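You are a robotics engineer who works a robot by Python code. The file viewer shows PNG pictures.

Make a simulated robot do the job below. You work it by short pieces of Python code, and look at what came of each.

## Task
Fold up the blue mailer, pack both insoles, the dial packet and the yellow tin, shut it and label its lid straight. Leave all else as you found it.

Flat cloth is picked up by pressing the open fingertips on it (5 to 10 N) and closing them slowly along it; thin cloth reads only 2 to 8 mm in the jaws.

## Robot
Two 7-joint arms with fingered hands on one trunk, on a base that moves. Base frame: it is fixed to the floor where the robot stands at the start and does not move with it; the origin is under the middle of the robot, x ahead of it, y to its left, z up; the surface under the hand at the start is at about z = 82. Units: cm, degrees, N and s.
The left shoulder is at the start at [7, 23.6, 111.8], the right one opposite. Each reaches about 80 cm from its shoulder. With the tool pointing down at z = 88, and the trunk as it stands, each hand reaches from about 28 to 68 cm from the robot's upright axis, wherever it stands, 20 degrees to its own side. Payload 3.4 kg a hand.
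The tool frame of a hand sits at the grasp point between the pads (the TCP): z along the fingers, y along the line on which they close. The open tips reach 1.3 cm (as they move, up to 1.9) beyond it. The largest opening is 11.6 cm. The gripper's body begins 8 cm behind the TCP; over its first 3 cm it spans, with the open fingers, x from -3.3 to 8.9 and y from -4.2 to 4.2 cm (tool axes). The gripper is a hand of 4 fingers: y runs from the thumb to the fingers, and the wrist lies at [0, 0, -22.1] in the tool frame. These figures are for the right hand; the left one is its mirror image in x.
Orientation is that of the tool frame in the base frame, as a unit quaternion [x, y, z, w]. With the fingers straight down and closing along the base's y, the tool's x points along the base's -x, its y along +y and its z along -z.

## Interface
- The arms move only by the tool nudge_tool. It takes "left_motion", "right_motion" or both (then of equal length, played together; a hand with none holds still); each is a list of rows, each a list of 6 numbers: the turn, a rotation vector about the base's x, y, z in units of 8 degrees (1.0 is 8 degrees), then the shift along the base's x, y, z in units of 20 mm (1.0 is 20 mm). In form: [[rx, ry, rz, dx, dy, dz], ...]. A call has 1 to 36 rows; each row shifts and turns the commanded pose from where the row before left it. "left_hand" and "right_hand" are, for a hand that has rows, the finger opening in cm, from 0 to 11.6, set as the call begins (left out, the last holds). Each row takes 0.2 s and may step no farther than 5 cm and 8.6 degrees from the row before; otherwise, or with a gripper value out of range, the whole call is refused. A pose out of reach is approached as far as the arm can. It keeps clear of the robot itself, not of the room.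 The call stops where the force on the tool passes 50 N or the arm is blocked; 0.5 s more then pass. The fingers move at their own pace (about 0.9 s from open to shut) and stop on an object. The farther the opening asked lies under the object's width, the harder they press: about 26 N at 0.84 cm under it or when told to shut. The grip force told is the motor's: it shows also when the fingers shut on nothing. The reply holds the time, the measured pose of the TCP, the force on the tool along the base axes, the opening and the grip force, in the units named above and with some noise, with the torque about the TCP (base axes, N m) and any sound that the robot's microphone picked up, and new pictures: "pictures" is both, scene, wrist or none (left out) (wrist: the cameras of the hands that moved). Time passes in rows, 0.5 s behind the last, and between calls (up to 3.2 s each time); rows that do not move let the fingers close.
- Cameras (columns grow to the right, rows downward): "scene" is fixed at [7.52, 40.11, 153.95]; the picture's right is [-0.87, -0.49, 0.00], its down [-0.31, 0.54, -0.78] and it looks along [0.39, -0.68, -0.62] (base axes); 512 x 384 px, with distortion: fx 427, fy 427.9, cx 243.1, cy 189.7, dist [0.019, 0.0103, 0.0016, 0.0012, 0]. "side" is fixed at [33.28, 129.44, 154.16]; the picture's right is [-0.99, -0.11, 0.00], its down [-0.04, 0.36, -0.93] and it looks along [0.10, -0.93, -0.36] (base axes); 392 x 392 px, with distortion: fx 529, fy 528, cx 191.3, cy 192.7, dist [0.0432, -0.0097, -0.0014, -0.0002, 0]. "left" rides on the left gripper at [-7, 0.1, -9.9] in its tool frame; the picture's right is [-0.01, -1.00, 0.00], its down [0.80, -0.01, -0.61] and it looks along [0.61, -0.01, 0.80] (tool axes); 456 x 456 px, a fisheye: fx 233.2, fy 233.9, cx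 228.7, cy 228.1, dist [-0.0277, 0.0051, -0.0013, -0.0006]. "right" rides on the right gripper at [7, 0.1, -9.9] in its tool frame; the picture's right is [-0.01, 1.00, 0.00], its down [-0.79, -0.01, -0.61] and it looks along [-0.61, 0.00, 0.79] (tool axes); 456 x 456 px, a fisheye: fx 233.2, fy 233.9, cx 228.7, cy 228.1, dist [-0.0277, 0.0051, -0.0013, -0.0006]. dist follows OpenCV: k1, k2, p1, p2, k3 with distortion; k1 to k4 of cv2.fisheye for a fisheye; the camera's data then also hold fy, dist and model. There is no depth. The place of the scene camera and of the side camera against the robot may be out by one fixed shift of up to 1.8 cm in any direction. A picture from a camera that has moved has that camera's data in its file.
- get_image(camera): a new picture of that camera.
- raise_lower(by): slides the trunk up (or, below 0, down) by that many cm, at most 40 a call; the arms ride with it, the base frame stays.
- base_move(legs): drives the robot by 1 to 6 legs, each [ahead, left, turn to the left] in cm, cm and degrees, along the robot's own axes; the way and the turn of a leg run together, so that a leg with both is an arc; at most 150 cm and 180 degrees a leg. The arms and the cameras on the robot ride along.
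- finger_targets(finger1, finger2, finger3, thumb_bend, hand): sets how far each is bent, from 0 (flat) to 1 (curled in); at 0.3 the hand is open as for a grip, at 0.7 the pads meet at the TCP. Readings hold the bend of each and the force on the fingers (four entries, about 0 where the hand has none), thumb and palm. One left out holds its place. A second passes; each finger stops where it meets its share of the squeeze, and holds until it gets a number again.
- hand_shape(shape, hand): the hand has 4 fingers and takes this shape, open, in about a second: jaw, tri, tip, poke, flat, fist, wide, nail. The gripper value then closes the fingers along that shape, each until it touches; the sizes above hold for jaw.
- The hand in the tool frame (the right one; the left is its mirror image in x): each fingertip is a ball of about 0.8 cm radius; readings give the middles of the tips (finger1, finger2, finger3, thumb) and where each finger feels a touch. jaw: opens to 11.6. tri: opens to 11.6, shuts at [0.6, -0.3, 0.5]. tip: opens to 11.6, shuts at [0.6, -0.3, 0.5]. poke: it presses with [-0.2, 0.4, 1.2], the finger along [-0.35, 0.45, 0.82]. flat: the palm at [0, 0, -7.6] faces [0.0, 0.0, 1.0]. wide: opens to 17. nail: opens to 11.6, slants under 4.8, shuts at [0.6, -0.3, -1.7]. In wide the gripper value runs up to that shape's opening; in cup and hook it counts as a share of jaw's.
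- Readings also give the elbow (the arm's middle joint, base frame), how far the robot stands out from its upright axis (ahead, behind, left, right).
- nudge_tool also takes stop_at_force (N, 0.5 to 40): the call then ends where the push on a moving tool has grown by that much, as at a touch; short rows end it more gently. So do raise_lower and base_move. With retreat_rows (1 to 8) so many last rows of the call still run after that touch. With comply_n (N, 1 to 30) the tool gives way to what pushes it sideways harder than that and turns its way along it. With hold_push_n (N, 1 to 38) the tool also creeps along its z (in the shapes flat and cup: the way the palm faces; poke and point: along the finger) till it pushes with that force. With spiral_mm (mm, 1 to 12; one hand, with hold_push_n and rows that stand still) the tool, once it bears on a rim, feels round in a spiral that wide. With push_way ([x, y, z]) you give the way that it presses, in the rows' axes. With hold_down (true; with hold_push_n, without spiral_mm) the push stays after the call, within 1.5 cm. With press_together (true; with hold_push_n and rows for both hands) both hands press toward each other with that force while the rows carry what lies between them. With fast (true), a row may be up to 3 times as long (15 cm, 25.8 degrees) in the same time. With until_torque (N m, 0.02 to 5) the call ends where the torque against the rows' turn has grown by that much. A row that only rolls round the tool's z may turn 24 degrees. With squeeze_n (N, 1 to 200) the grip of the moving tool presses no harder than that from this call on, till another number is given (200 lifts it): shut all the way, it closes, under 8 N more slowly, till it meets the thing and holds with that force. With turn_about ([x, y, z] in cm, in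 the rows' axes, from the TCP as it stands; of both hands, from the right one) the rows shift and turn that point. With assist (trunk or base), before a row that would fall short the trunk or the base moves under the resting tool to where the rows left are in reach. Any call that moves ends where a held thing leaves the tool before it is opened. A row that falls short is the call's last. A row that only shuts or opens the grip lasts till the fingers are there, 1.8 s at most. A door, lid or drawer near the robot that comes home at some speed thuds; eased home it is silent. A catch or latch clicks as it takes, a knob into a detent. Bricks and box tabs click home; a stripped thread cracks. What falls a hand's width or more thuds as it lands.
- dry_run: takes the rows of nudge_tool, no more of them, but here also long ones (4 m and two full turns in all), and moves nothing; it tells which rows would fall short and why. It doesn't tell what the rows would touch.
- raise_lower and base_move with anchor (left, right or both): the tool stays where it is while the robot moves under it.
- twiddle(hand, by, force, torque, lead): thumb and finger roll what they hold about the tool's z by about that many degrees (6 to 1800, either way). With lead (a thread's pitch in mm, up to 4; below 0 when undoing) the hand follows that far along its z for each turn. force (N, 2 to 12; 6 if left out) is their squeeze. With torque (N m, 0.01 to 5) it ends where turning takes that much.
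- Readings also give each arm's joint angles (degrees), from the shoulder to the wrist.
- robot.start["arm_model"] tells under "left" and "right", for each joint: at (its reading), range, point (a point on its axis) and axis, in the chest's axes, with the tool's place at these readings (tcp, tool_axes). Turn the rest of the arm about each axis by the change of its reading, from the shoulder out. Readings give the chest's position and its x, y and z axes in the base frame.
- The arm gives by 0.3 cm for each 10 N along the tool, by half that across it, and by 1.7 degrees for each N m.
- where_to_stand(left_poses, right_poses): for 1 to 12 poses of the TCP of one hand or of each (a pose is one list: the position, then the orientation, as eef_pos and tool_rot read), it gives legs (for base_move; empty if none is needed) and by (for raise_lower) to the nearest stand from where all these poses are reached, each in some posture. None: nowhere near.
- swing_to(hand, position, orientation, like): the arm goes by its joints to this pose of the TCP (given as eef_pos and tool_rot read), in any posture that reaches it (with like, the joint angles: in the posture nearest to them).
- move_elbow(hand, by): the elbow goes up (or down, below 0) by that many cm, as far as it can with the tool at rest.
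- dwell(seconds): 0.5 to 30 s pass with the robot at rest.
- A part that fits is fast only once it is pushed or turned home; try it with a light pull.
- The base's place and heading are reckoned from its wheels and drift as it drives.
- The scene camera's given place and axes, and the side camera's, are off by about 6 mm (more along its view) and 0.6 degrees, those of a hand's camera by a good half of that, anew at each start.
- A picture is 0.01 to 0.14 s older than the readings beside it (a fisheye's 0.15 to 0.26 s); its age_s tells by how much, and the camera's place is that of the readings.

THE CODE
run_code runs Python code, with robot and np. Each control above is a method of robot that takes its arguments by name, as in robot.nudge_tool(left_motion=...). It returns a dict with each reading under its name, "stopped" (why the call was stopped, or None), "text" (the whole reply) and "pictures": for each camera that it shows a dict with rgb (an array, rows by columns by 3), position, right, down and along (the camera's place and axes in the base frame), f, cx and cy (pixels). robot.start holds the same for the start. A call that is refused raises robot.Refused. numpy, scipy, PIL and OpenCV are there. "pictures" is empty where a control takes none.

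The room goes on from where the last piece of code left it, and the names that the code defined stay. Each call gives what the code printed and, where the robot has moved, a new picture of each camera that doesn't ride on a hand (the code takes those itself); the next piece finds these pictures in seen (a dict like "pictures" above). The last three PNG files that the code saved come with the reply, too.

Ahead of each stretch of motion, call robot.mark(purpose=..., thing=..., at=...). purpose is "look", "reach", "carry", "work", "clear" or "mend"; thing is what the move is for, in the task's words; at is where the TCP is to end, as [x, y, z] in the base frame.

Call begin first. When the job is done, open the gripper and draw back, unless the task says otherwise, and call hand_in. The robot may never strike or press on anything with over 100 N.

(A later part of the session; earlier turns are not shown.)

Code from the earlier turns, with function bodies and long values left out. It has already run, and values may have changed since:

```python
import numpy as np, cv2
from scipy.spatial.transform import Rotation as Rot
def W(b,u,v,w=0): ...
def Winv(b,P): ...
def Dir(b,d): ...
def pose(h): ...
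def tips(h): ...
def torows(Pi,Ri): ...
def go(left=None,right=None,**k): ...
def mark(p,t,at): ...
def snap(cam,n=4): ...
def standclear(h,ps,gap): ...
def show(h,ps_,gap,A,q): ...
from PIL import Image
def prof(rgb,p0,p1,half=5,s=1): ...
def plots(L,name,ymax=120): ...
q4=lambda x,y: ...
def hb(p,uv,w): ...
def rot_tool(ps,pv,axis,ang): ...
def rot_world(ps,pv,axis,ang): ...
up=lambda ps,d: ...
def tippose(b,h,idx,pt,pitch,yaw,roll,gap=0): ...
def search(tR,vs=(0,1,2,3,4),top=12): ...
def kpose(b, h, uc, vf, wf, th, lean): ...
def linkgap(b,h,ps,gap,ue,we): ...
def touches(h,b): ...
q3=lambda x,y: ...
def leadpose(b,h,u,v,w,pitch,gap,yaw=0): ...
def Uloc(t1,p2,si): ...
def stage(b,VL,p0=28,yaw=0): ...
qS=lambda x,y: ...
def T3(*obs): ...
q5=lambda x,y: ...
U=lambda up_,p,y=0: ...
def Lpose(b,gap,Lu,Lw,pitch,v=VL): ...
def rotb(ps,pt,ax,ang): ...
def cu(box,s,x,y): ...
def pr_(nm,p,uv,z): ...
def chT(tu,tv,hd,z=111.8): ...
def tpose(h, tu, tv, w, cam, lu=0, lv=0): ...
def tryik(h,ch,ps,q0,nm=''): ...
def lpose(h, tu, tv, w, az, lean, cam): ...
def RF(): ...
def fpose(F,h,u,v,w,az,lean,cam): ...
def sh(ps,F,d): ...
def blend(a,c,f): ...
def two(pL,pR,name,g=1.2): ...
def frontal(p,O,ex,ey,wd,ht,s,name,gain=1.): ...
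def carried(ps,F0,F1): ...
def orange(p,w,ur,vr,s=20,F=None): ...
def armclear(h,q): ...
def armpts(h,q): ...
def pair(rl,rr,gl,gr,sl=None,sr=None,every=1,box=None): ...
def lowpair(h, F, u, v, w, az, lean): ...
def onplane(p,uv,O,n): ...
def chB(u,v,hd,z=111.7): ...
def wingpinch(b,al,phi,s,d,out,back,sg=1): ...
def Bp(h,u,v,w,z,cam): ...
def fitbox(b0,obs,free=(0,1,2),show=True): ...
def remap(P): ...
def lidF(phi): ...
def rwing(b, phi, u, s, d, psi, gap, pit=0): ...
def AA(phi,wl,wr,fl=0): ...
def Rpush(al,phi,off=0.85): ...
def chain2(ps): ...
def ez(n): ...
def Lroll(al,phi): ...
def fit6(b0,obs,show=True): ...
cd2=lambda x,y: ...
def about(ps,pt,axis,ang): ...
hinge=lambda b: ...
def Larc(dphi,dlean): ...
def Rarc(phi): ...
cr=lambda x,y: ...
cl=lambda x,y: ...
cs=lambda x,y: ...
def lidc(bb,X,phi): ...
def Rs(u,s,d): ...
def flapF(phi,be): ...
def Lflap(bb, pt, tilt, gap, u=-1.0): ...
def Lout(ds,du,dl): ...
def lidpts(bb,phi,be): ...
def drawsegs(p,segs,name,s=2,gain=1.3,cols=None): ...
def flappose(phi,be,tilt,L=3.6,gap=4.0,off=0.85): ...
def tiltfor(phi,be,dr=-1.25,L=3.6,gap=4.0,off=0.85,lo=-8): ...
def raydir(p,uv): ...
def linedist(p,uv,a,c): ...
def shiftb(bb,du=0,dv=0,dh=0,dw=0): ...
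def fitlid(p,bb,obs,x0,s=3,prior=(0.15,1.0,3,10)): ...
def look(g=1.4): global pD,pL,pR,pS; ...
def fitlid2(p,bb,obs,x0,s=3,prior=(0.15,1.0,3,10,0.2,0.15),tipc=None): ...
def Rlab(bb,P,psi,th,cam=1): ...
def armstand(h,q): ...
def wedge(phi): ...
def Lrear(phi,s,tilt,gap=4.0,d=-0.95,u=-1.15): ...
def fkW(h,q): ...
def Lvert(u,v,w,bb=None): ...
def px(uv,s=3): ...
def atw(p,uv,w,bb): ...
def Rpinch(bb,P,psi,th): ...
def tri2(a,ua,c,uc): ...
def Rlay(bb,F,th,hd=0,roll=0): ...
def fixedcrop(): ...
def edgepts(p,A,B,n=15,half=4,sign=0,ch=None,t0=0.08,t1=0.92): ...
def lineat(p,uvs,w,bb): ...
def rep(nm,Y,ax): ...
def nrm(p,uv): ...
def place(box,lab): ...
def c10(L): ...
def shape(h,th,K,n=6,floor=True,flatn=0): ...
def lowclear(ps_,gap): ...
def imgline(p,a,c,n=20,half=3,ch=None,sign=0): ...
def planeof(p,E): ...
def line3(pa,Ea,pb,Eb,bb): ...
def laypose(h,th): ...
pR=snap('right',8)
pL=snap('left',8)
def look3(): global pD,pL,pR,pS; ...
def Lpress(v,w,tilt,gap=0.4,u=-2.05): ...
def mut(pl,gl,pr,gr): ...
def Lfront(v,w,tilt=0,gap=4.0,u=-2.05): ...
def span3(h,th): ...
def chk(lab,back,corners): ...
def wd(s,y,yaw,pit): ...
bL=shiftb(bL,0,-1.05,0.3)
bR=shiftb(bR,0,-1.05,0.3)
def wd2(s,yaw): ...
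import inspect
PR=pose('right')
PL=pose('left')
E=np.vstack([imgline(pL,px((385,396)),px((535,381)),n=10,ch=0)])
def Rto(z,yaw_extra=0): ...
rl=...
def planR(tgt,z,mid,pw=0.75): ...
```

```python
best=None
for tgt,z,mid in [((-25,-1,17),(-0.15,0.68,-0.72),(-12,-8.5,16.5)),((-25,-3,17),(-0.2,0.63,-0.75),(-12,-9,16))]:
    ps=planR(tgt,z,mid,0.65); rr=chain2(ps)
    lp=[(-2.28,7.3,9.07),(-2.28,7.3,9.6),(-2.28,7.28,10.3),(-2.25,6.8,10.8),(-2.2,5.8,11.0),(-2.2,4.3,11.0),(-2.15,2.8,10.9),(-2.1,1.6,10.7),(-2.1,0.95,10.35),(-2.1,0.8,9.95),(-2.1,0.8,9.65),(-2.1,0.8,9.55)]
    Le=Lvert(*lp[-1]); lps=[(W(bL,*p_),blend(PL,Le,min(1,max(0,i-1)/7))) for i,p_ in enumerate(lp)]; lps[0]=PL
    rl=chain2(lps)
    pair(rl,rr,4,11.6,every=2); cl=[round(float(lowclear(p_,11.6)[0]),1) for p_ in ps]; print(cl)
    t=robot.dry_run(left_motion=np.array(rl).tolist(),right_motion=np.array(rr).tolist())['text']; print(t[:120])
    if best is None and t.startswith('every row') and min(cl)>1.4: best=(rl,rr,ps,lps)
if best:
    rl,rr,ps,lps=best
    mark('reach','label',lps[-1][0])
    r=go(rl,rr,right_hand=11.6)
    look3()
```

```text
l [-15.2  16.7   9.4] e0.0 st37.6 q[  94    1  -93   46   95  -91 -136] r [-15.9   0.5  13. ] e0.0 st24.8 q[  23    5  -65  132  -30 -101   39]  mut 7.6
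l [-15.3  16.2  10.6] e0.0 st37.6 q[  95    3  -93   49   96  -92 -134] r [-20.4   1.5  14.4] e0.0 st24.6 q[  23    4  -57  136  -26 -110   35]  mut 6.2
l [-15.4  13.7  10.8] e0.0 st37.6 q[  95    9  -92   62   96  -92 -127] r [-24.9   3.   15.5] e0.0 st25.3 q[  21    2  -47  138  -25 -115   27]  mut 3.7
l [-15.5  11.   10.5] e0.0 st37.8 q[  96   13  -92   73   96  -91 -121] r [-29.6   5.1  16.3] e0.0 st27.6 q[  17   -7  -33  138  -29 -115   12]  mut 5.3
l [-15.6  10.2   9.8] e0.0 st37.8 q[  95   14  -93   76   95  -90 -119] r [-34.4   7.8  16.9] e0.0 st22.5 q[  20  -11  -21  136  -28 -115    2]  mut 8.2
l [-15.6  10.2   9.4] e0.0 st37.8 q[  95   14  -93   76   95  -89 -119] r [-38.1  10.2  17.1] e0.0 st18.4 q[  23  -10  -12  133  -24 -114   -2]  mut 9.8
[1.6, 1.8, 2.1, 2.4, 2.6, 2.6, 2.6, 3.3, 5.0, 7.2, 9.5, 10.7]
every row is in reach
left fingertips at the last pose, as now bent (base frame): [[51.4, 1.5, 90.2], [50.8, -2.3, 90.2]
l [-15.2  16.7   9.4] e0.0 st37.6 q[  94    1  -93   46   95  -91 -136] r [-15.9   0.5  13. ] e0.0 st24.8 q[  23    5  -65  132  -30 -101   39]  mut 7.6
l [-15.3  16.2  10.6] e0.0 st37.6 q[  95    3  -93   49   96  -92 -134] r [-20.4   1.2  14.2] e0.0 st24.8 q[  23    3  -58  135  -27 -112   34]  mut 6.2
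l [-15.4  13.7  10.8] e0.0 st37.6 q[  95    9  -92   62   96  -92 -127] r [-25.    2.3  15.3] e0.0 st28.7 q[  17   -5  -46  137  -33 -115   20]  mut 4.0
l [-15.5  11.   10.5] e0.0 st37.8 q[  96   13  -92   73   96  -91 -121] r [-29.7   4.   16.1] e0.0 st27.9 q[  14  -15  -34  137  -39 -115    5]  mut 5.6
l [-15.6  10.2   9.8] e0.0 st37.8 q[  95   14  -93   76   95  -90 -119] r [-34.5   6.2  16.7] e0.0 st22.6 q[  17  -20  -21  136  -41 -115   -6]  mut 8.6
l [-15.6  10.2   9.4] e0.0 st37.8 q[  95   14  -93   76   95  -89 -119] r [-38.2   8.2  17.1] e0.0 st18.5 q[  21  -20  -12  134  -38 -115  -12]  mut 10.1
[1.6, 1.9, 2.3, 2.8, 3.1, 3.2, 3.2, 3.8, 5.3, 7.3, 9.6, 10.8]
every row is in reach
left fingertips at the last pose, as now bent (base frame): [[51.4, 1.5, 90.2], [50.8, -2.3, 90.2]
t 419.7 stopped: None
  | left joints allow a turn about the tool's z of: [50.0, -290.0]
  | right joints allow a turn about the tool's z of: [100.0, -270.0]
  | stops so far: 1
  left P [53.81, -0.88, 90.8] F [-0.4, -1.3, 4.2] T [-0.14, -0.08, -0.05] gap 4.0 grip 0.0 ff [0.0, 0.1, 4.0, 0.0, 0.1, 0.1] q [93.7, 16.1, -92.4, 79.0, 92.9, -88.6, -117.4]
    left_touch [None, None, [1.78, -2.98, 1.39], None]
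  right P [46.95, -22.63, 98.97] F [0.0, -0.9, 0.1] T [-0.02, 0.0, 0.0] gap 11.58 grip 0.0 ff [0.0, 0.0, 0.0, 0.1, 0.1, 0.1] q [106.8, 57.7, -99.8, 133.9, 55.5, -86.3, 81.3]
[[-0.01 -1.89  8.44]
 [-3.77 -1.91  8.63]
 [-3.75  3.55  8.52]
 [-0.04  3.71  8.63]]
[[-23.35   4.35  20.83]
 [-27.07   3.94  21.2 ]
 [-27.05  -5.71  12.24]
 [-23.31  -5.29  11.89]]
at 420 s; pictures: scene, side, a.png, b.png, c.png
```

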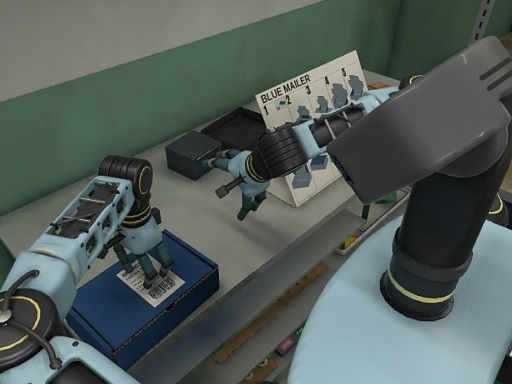

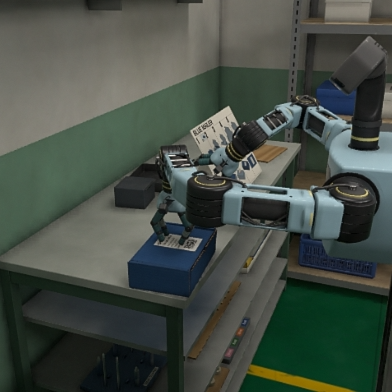

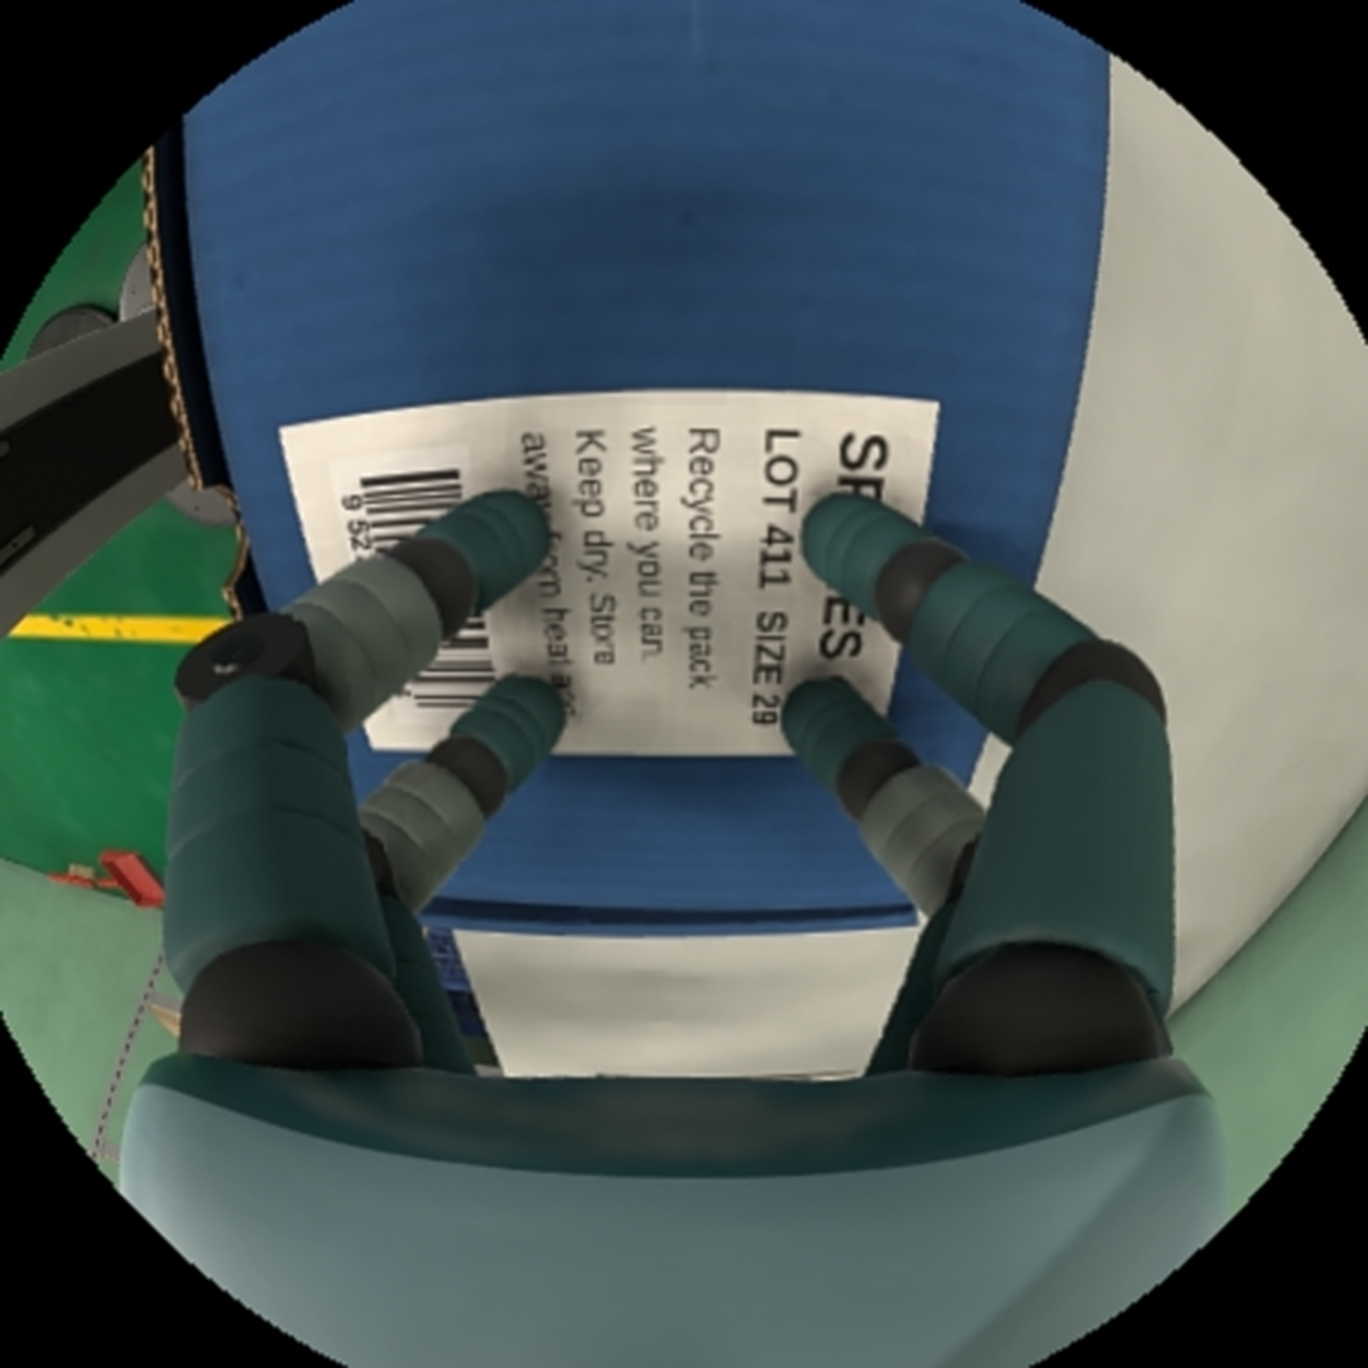

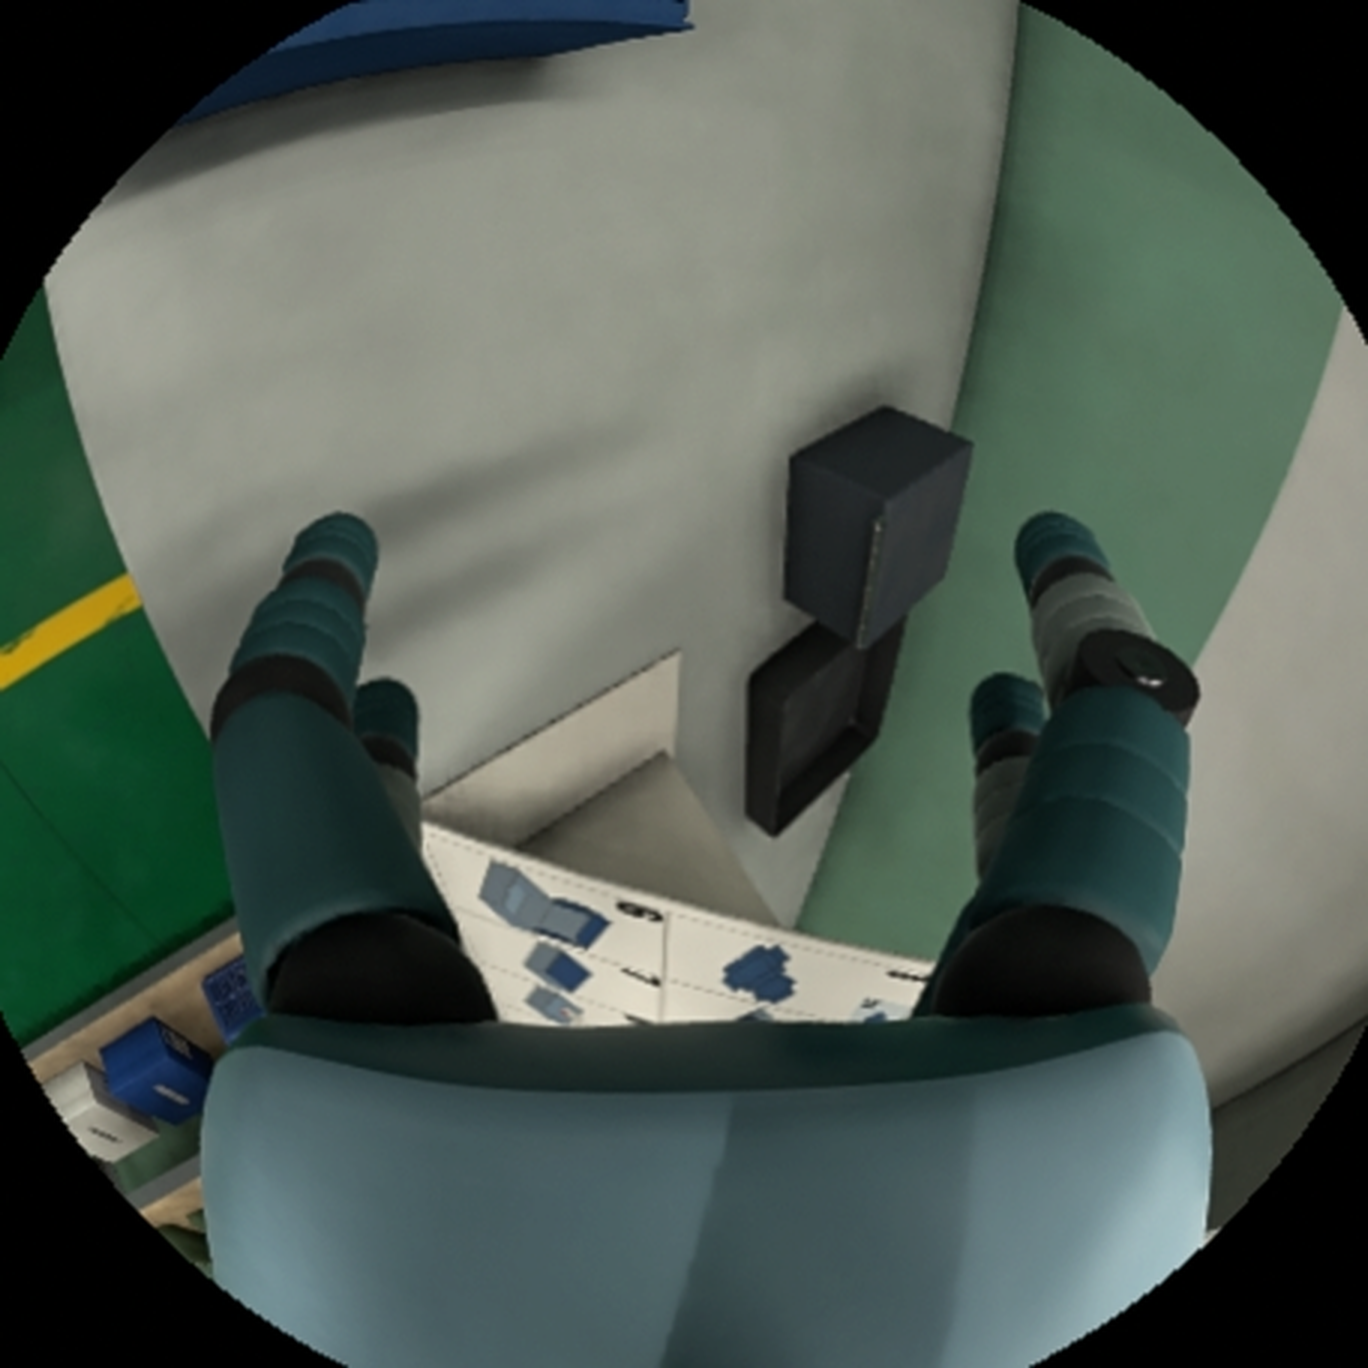

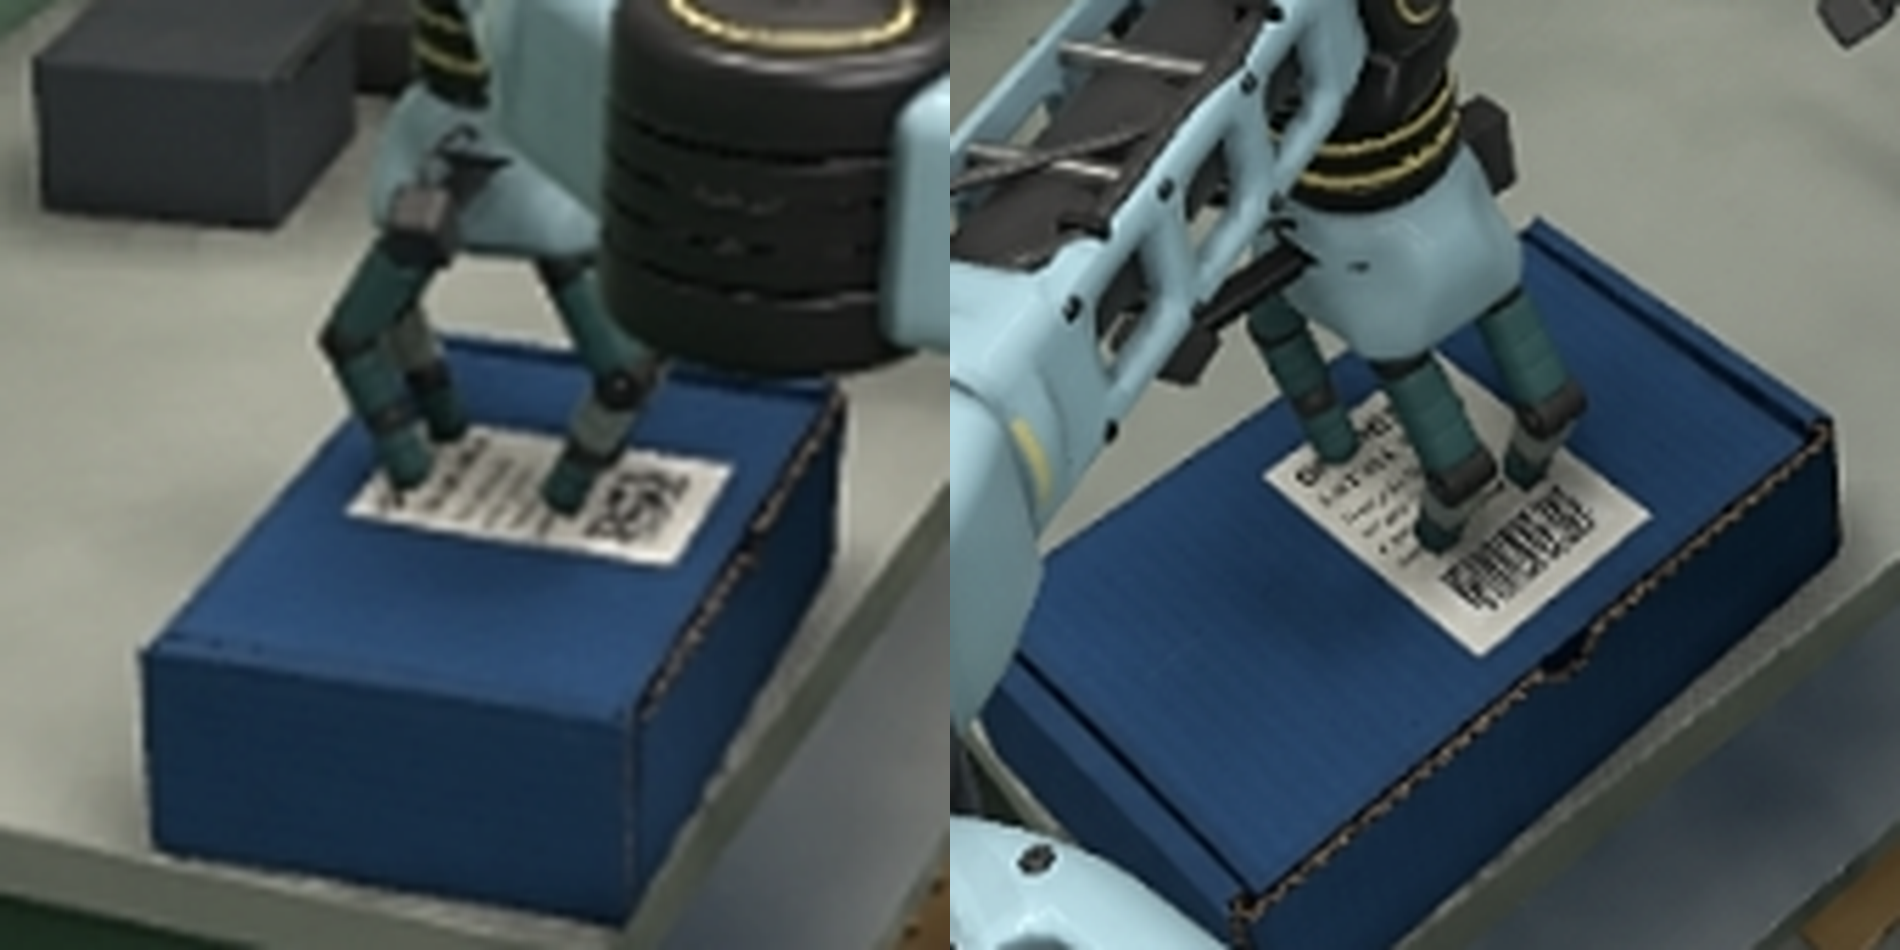

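```python
PL=pose('left'); print([np.round([Dir(bL,e)@PL[1][:,k] for e in np.eye(3)],3) for k in range(3)])
mark('work','label',PL[0]-np.array([0,0,0.2]))
r=go([[0]*6]*6,None,hold_push_n=18)
print(Winv(bL,pose('left')[0]).round(2)); print(Winv(bL,tips('left')).round(2))
pL=snap('left',8); Image.fromarray(pL['rgb']).resize((1368,1368),Image.LANCZOS).save('a.png')
```

```text
[array([-1.   , -0.004,  0.004]), array([ 0.004, -1.   , -0.015]), array([-0.004,  0.015, -1.   ])]
t 421.4 stopped: None
  | left joints allow a turn about the tool's z of: [50.0, -290.0]
  | stops so far: 1
  left P [53.75, -1.04, 90.75] F [-0.3, -0.7, 17.7] T [-0.06, -0.46, -0.04] gap 4.04 grip 0.1 ff [0.2, 1.0, 6.0, 0.0, 10.6, 0.0] q [93.6, 16.2, -92.5, 79.5, 92.1, -88.2, -117.1]
    left_mean force [-0.09, -1.12, 14.54]
    left_touch [None, [1.74, 3.04, 1.41], [1.78, -2.95, 1.47], [-1.81, -3.01, 1.4]]
  right P [46.84, -22.71, 99.01] F [-0.5, 1.0, -0.7] T [-0.01, -0.01, 0.0] gap 11.58 grip 0.1 ff [0.1, 0.1, 0.1, 0.1, 0.0, 0.0] q [106.7, 57.6, -99.9, 133.8, 55.4, -86.3, 81.4]
    right_mean force [0.04, 0.09, 0.26]
[-2.05  0.86  8.94]
[[-0.13 -2.03  8.49]
 [-3.94 -1.93  8.53]
 [-3.92  3.59  8.5 ]
 [-0.17  3.65  8.46]]
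at 421 s; pictures: scene, side, a.png
```

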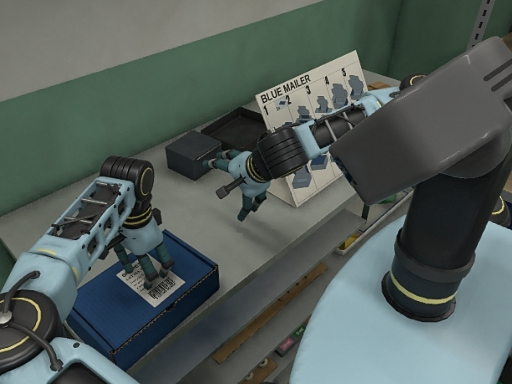

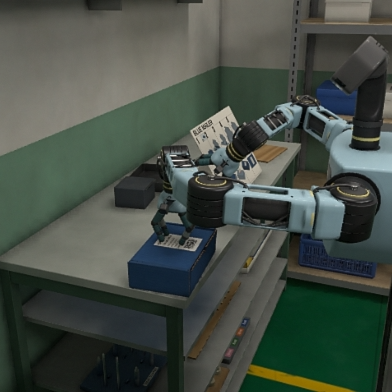

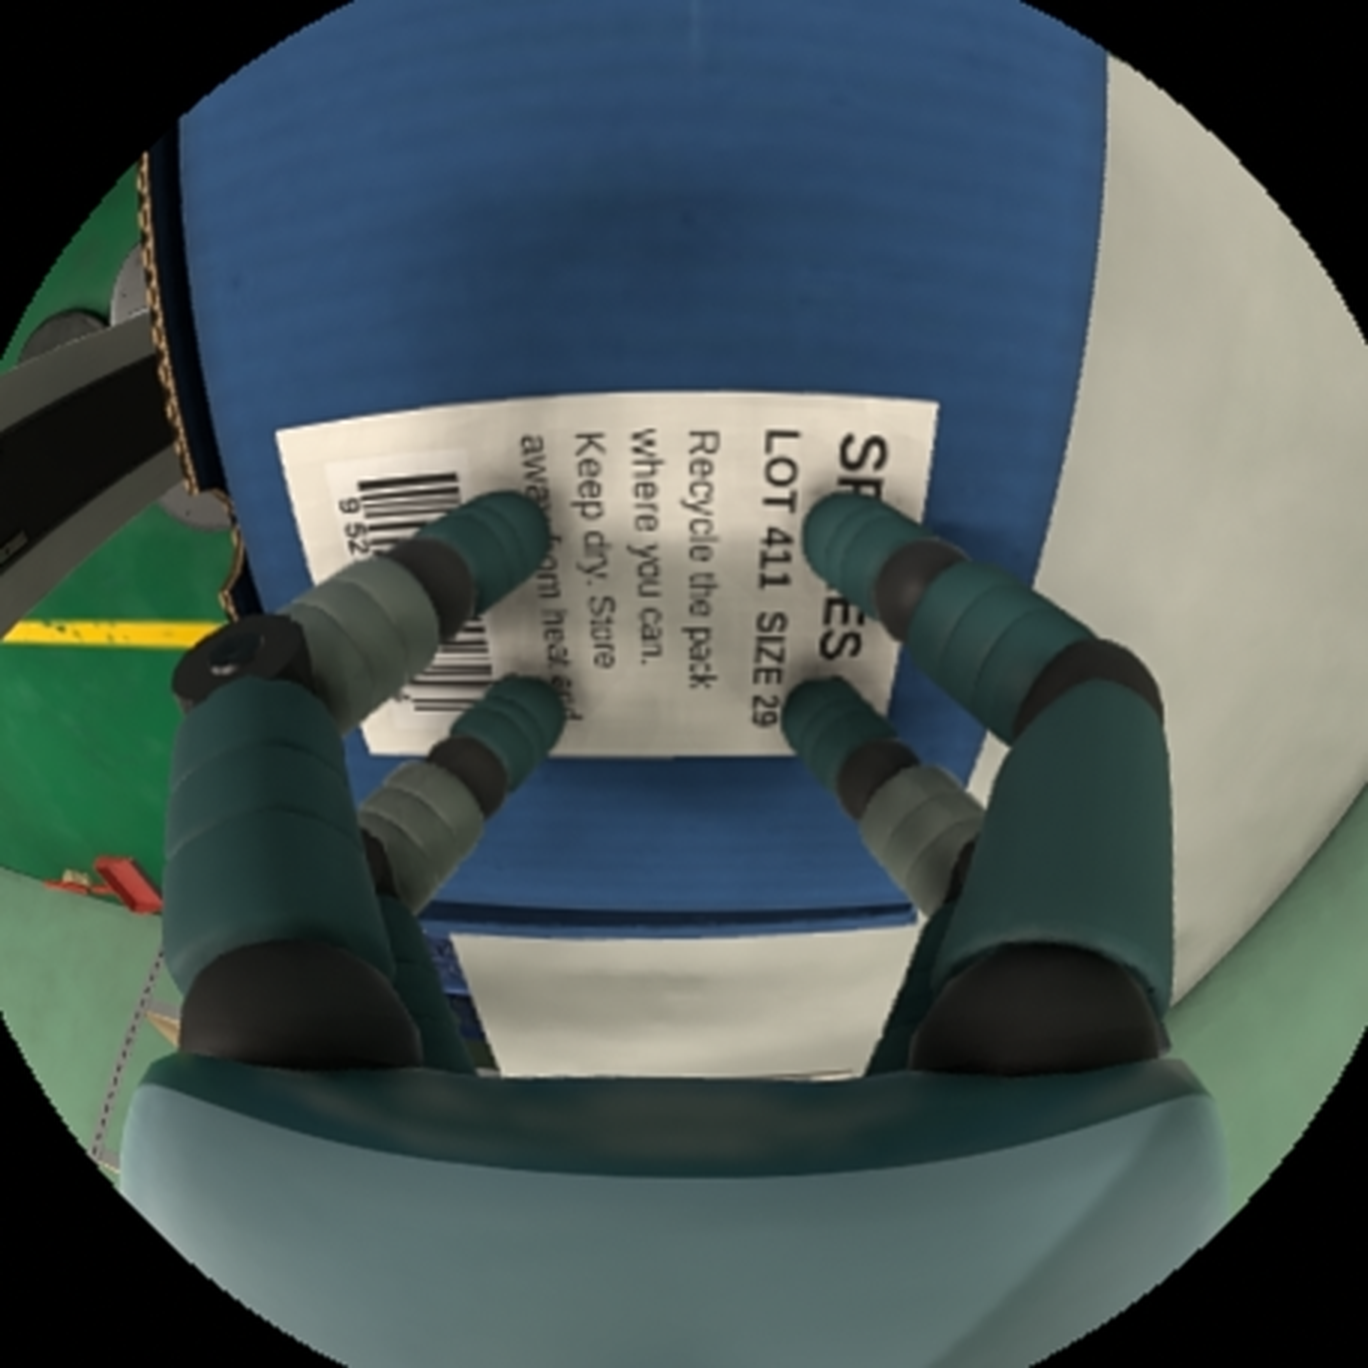

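```python
PL=pose('left'); P0=Winv(bL,PL[0]); ax=Dir(bL,(1,0,0))
# sign of the turn that lowers the front tips
tf=tips('left')[:2].mean(0); s=1 if (Rot.from_rotvec(ax*0.02).as_matrix()@(tf-PL[0]))[2]<(tf-PL[0])[2] else -1
off=[(0,0),(0,0.7),(-0.05,1.5),(-0.6,2.0),(-1.65,2.15),(-2.7,1.9),(-3.2,1.3),(-3.25,0.75),(-3.25,0.55)]
lps=[(W(bL,P0[0],P0[1]+dv,P0[2]+dw),Rot.from_rotvec(ax*s*np.radians(1.0*min(1,max(0,i-1)/5))).as_matrix()@PL[1]) for i,(dv,dw) in enumerate(off)]
rl=chain2(lps); print(robot.dry_run(left_motion=np.array(rl).tolist())['text'][:60])
mark('work','label',lps[-1][0]-np.array([0,0,0.6]))
r=go(rl,None)
print(Winv(bL,tips('left')).round(2))
if r['stopped'] is None:
    r=go([[0]*6]*6,None,hold_push_n=18)
    ff=np.array(r['left_finger forces']); front=ff[0]+ff[1]; rear=ff[2]+ff[4]; print('front',front,'rear',rear)
    print(Winv(bL,tips('left')).round(2))
pL=snap('left',8); Image.fromarray(pL['rgb']).resize((1368,1368),Image.LANCZOS).save('a.png')
```

```text
every row is in reach
left fingertips at the last pose, as n
t 423.5 stopped: None
  | left joints allow a turn about the tool's z of: [60.0, -280.0]
  | stops so far: 1
  left P [50.68, -0.24, 90.71] F [-1.0, 0.0, 3.0] T [0.0, 0.01, -0.01] gap 4.1 grip 0.0 ff [0.4, 1.4, 1.4, 0.1, 0.0, 0.0] q [93.4, 20.0, -91.8, 89.9, 91.3, -88.7, -110.0]
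    left_touch [[-1.71, 3.14, 1.37], [1.88, 3.01, 1.29], [1.86, -3.1, 1.41], None]
  right P [47.05, -22.69, 98.98] F [-0.5, -0.2, 1.2] T [-0.01, -0.01, 0.0] gap 11.58 grip 0.1 ff [0.0, 0.0, 0.1, 0.1, 0.0, 0.0] q [106.8, 57.7, -99.8, 134.0, 55.4, -86.4, 81.4]
[[-0.12 -5.12  8.4 ]
 [-3.86 -4.91  8.49]
 [-3.8   0.42  8.46]
 [-0.05  0.47  8.44]]
t 425.4 stopped: None
  | left joints allow a turn about the tool's z of: [60.0, -280.0]
  | stops so far: 1
  left P [50.68, -0.24, 90.74] F [0.7, 0.9, 16.5] T [0.0, 0.09, 0.0] gap 3.79 grip 0.1 ff [5.2, 5.4, 4.0, 0.1, 3.1, 0.0] q [93.2, 19.9, -91.7, 89.6, 91.1, -88.7, -110.3]
    left_mean force [0.32, 0.52, 15.71]
    left_touch [[-1.87, 3.16, 1.37], [1.8, 3.03, 1.32], [1.92, -3.06, 1.38], [-1.8, -2.93, 1.5]]
  right P [47.01, -22.66, 98.99] F [0.0, -0.3, 0.1] T [0.01, 0.03, 0.03] gap 11.58 grip 0.0 ff [0.0, 0.0, 0.0, 0.0, 0.0, 0.0] q [106.7, 57.6, -99.9, 133.8, 55.4, -86.3, 81.4]
    right_mean force [0.11, 0.19, 0.04]
front 10.600000000000001 rear 7.1
[[ 0.   -5.13  8.31]
 [-3.9  -5.04  8.34]
 [-3.79  0.43  8.49]
 [-0.04  0.46  8.48]]
at 425 s; pictures: scene, side, a.png
```

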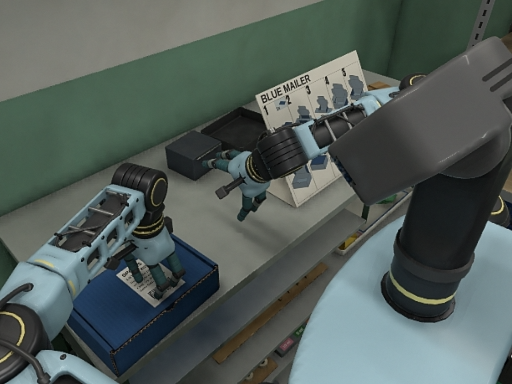

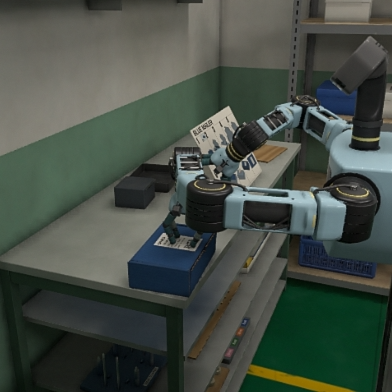

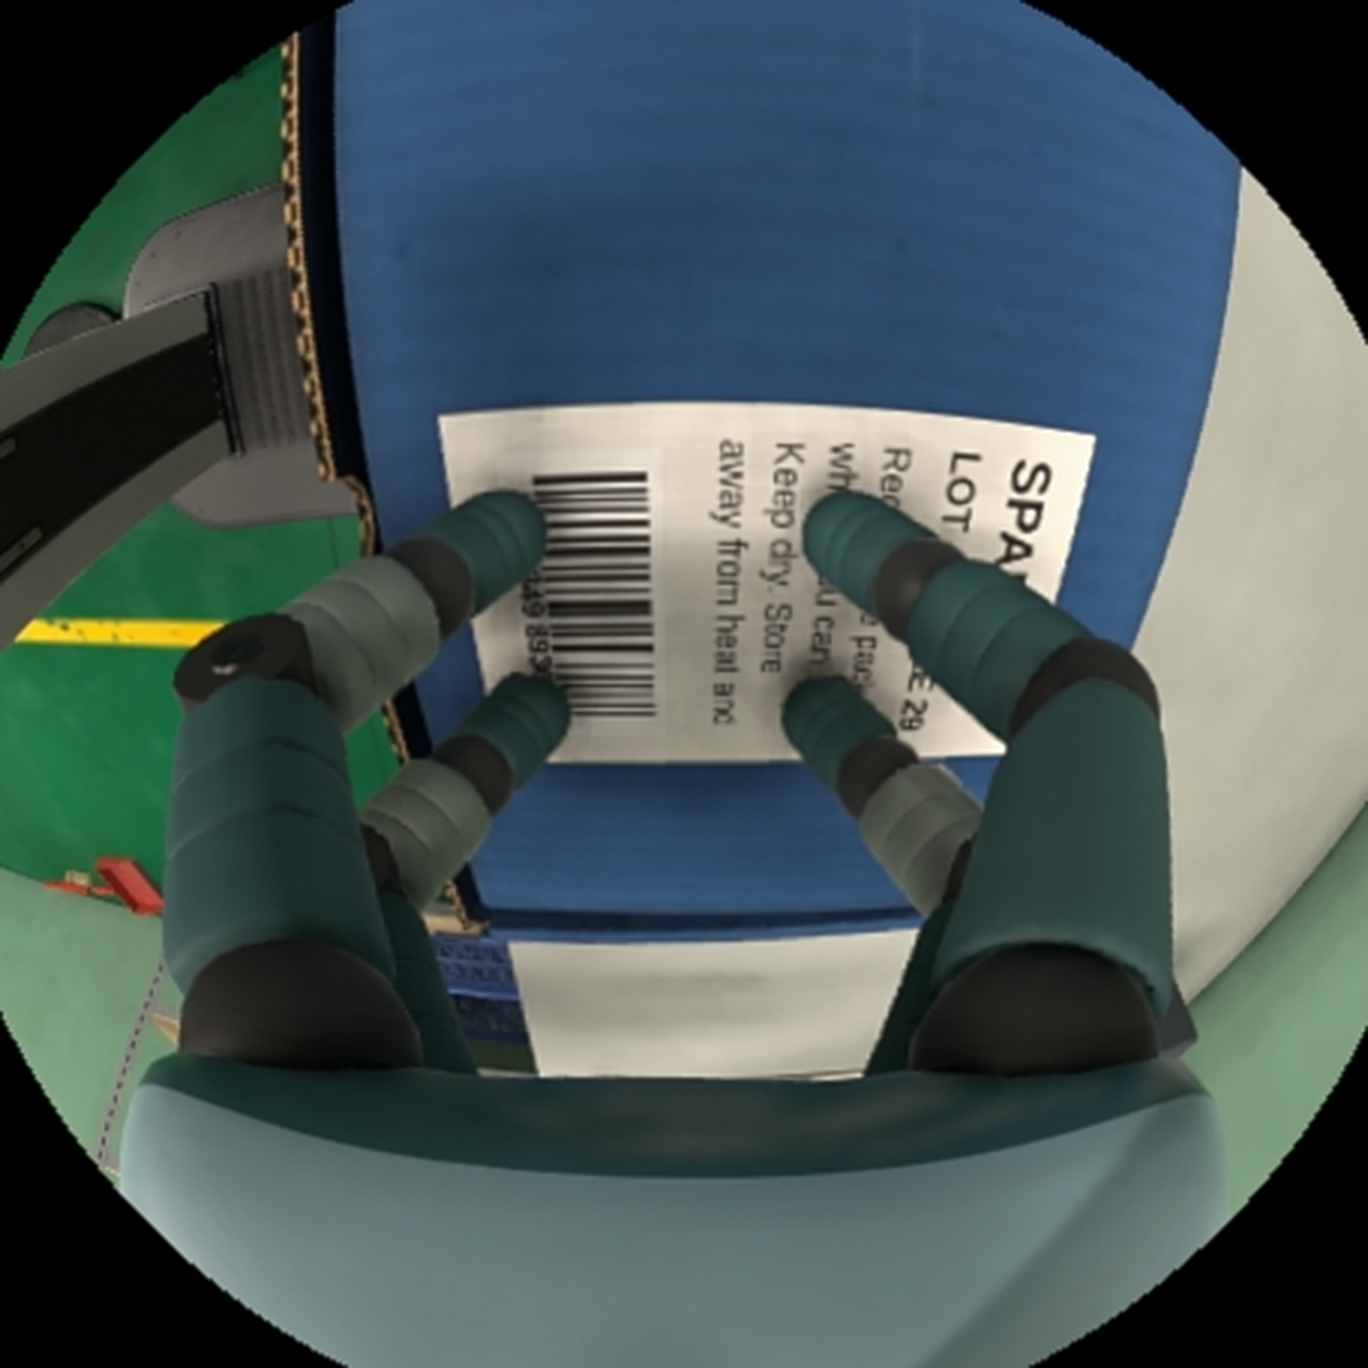

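```python
PL=pose('left'); P0=Winv(bL,PL[0])
off=[(0,0,0),(0,0,0.7),(0,0,1.7),(0.05,0.15,2.9),(0.15,0.45,4.0),(0.25,0.7,4.6)]
lps=[(W(bL,*(P0+np.array(o))),PL[1]) for o in off]
rl=chain2(lps); print(robot.dry_run(left_motion=np.array(rl).tolist())['text'][:40])
mark('clear','label',lps[-1][0])
r=go(rl,None)
look3()
```

```text
every row is in reach
left fingertips at
t 426.9 stopped: None
  | left joints allow a turn about the tool's z of: [60.0, -280.0]
  | stops so far: 1
  left P [51.38, -0.02, 94.56] F [-0.4, 0.9, -0.3] T [-0.02, 0.0, -0.02] gap 3.91 grip 0.2 ff [0.1, 0.1, 0.0, 0.0, 0.1, 0.0] q [96.1, 19.4, -88.6, 87.4, 93.7, -93.0, -111.8]
  right P [47.08, -22.69, 98.97] F [-0.4, -0.4, -0.4] T [0.02, 0.02, 0.02] gap 11.58 grip 0.0 ff [0.0, 0.0, 0.1, 0.1, 0.1, 0.0] q [106.8, 57.7, -99.8, 134.0, 55.4, -86.4, 81.4]
[[ 0.38 -4.49 12.14]
 [-3.53 -4.41 12.17]
 [-3.43  1.06 12.31]
 [ 0.32  1.1  12.29]]
[[-23.37   4.49  20.84]
 [-27.09   4.08  21.2 ]
 [-27.09  -5.57  12.24]
 [-23.34  -5.15  11.89]]
at 427 s; pictures: scene, side, a.png, b.png, c.png
```

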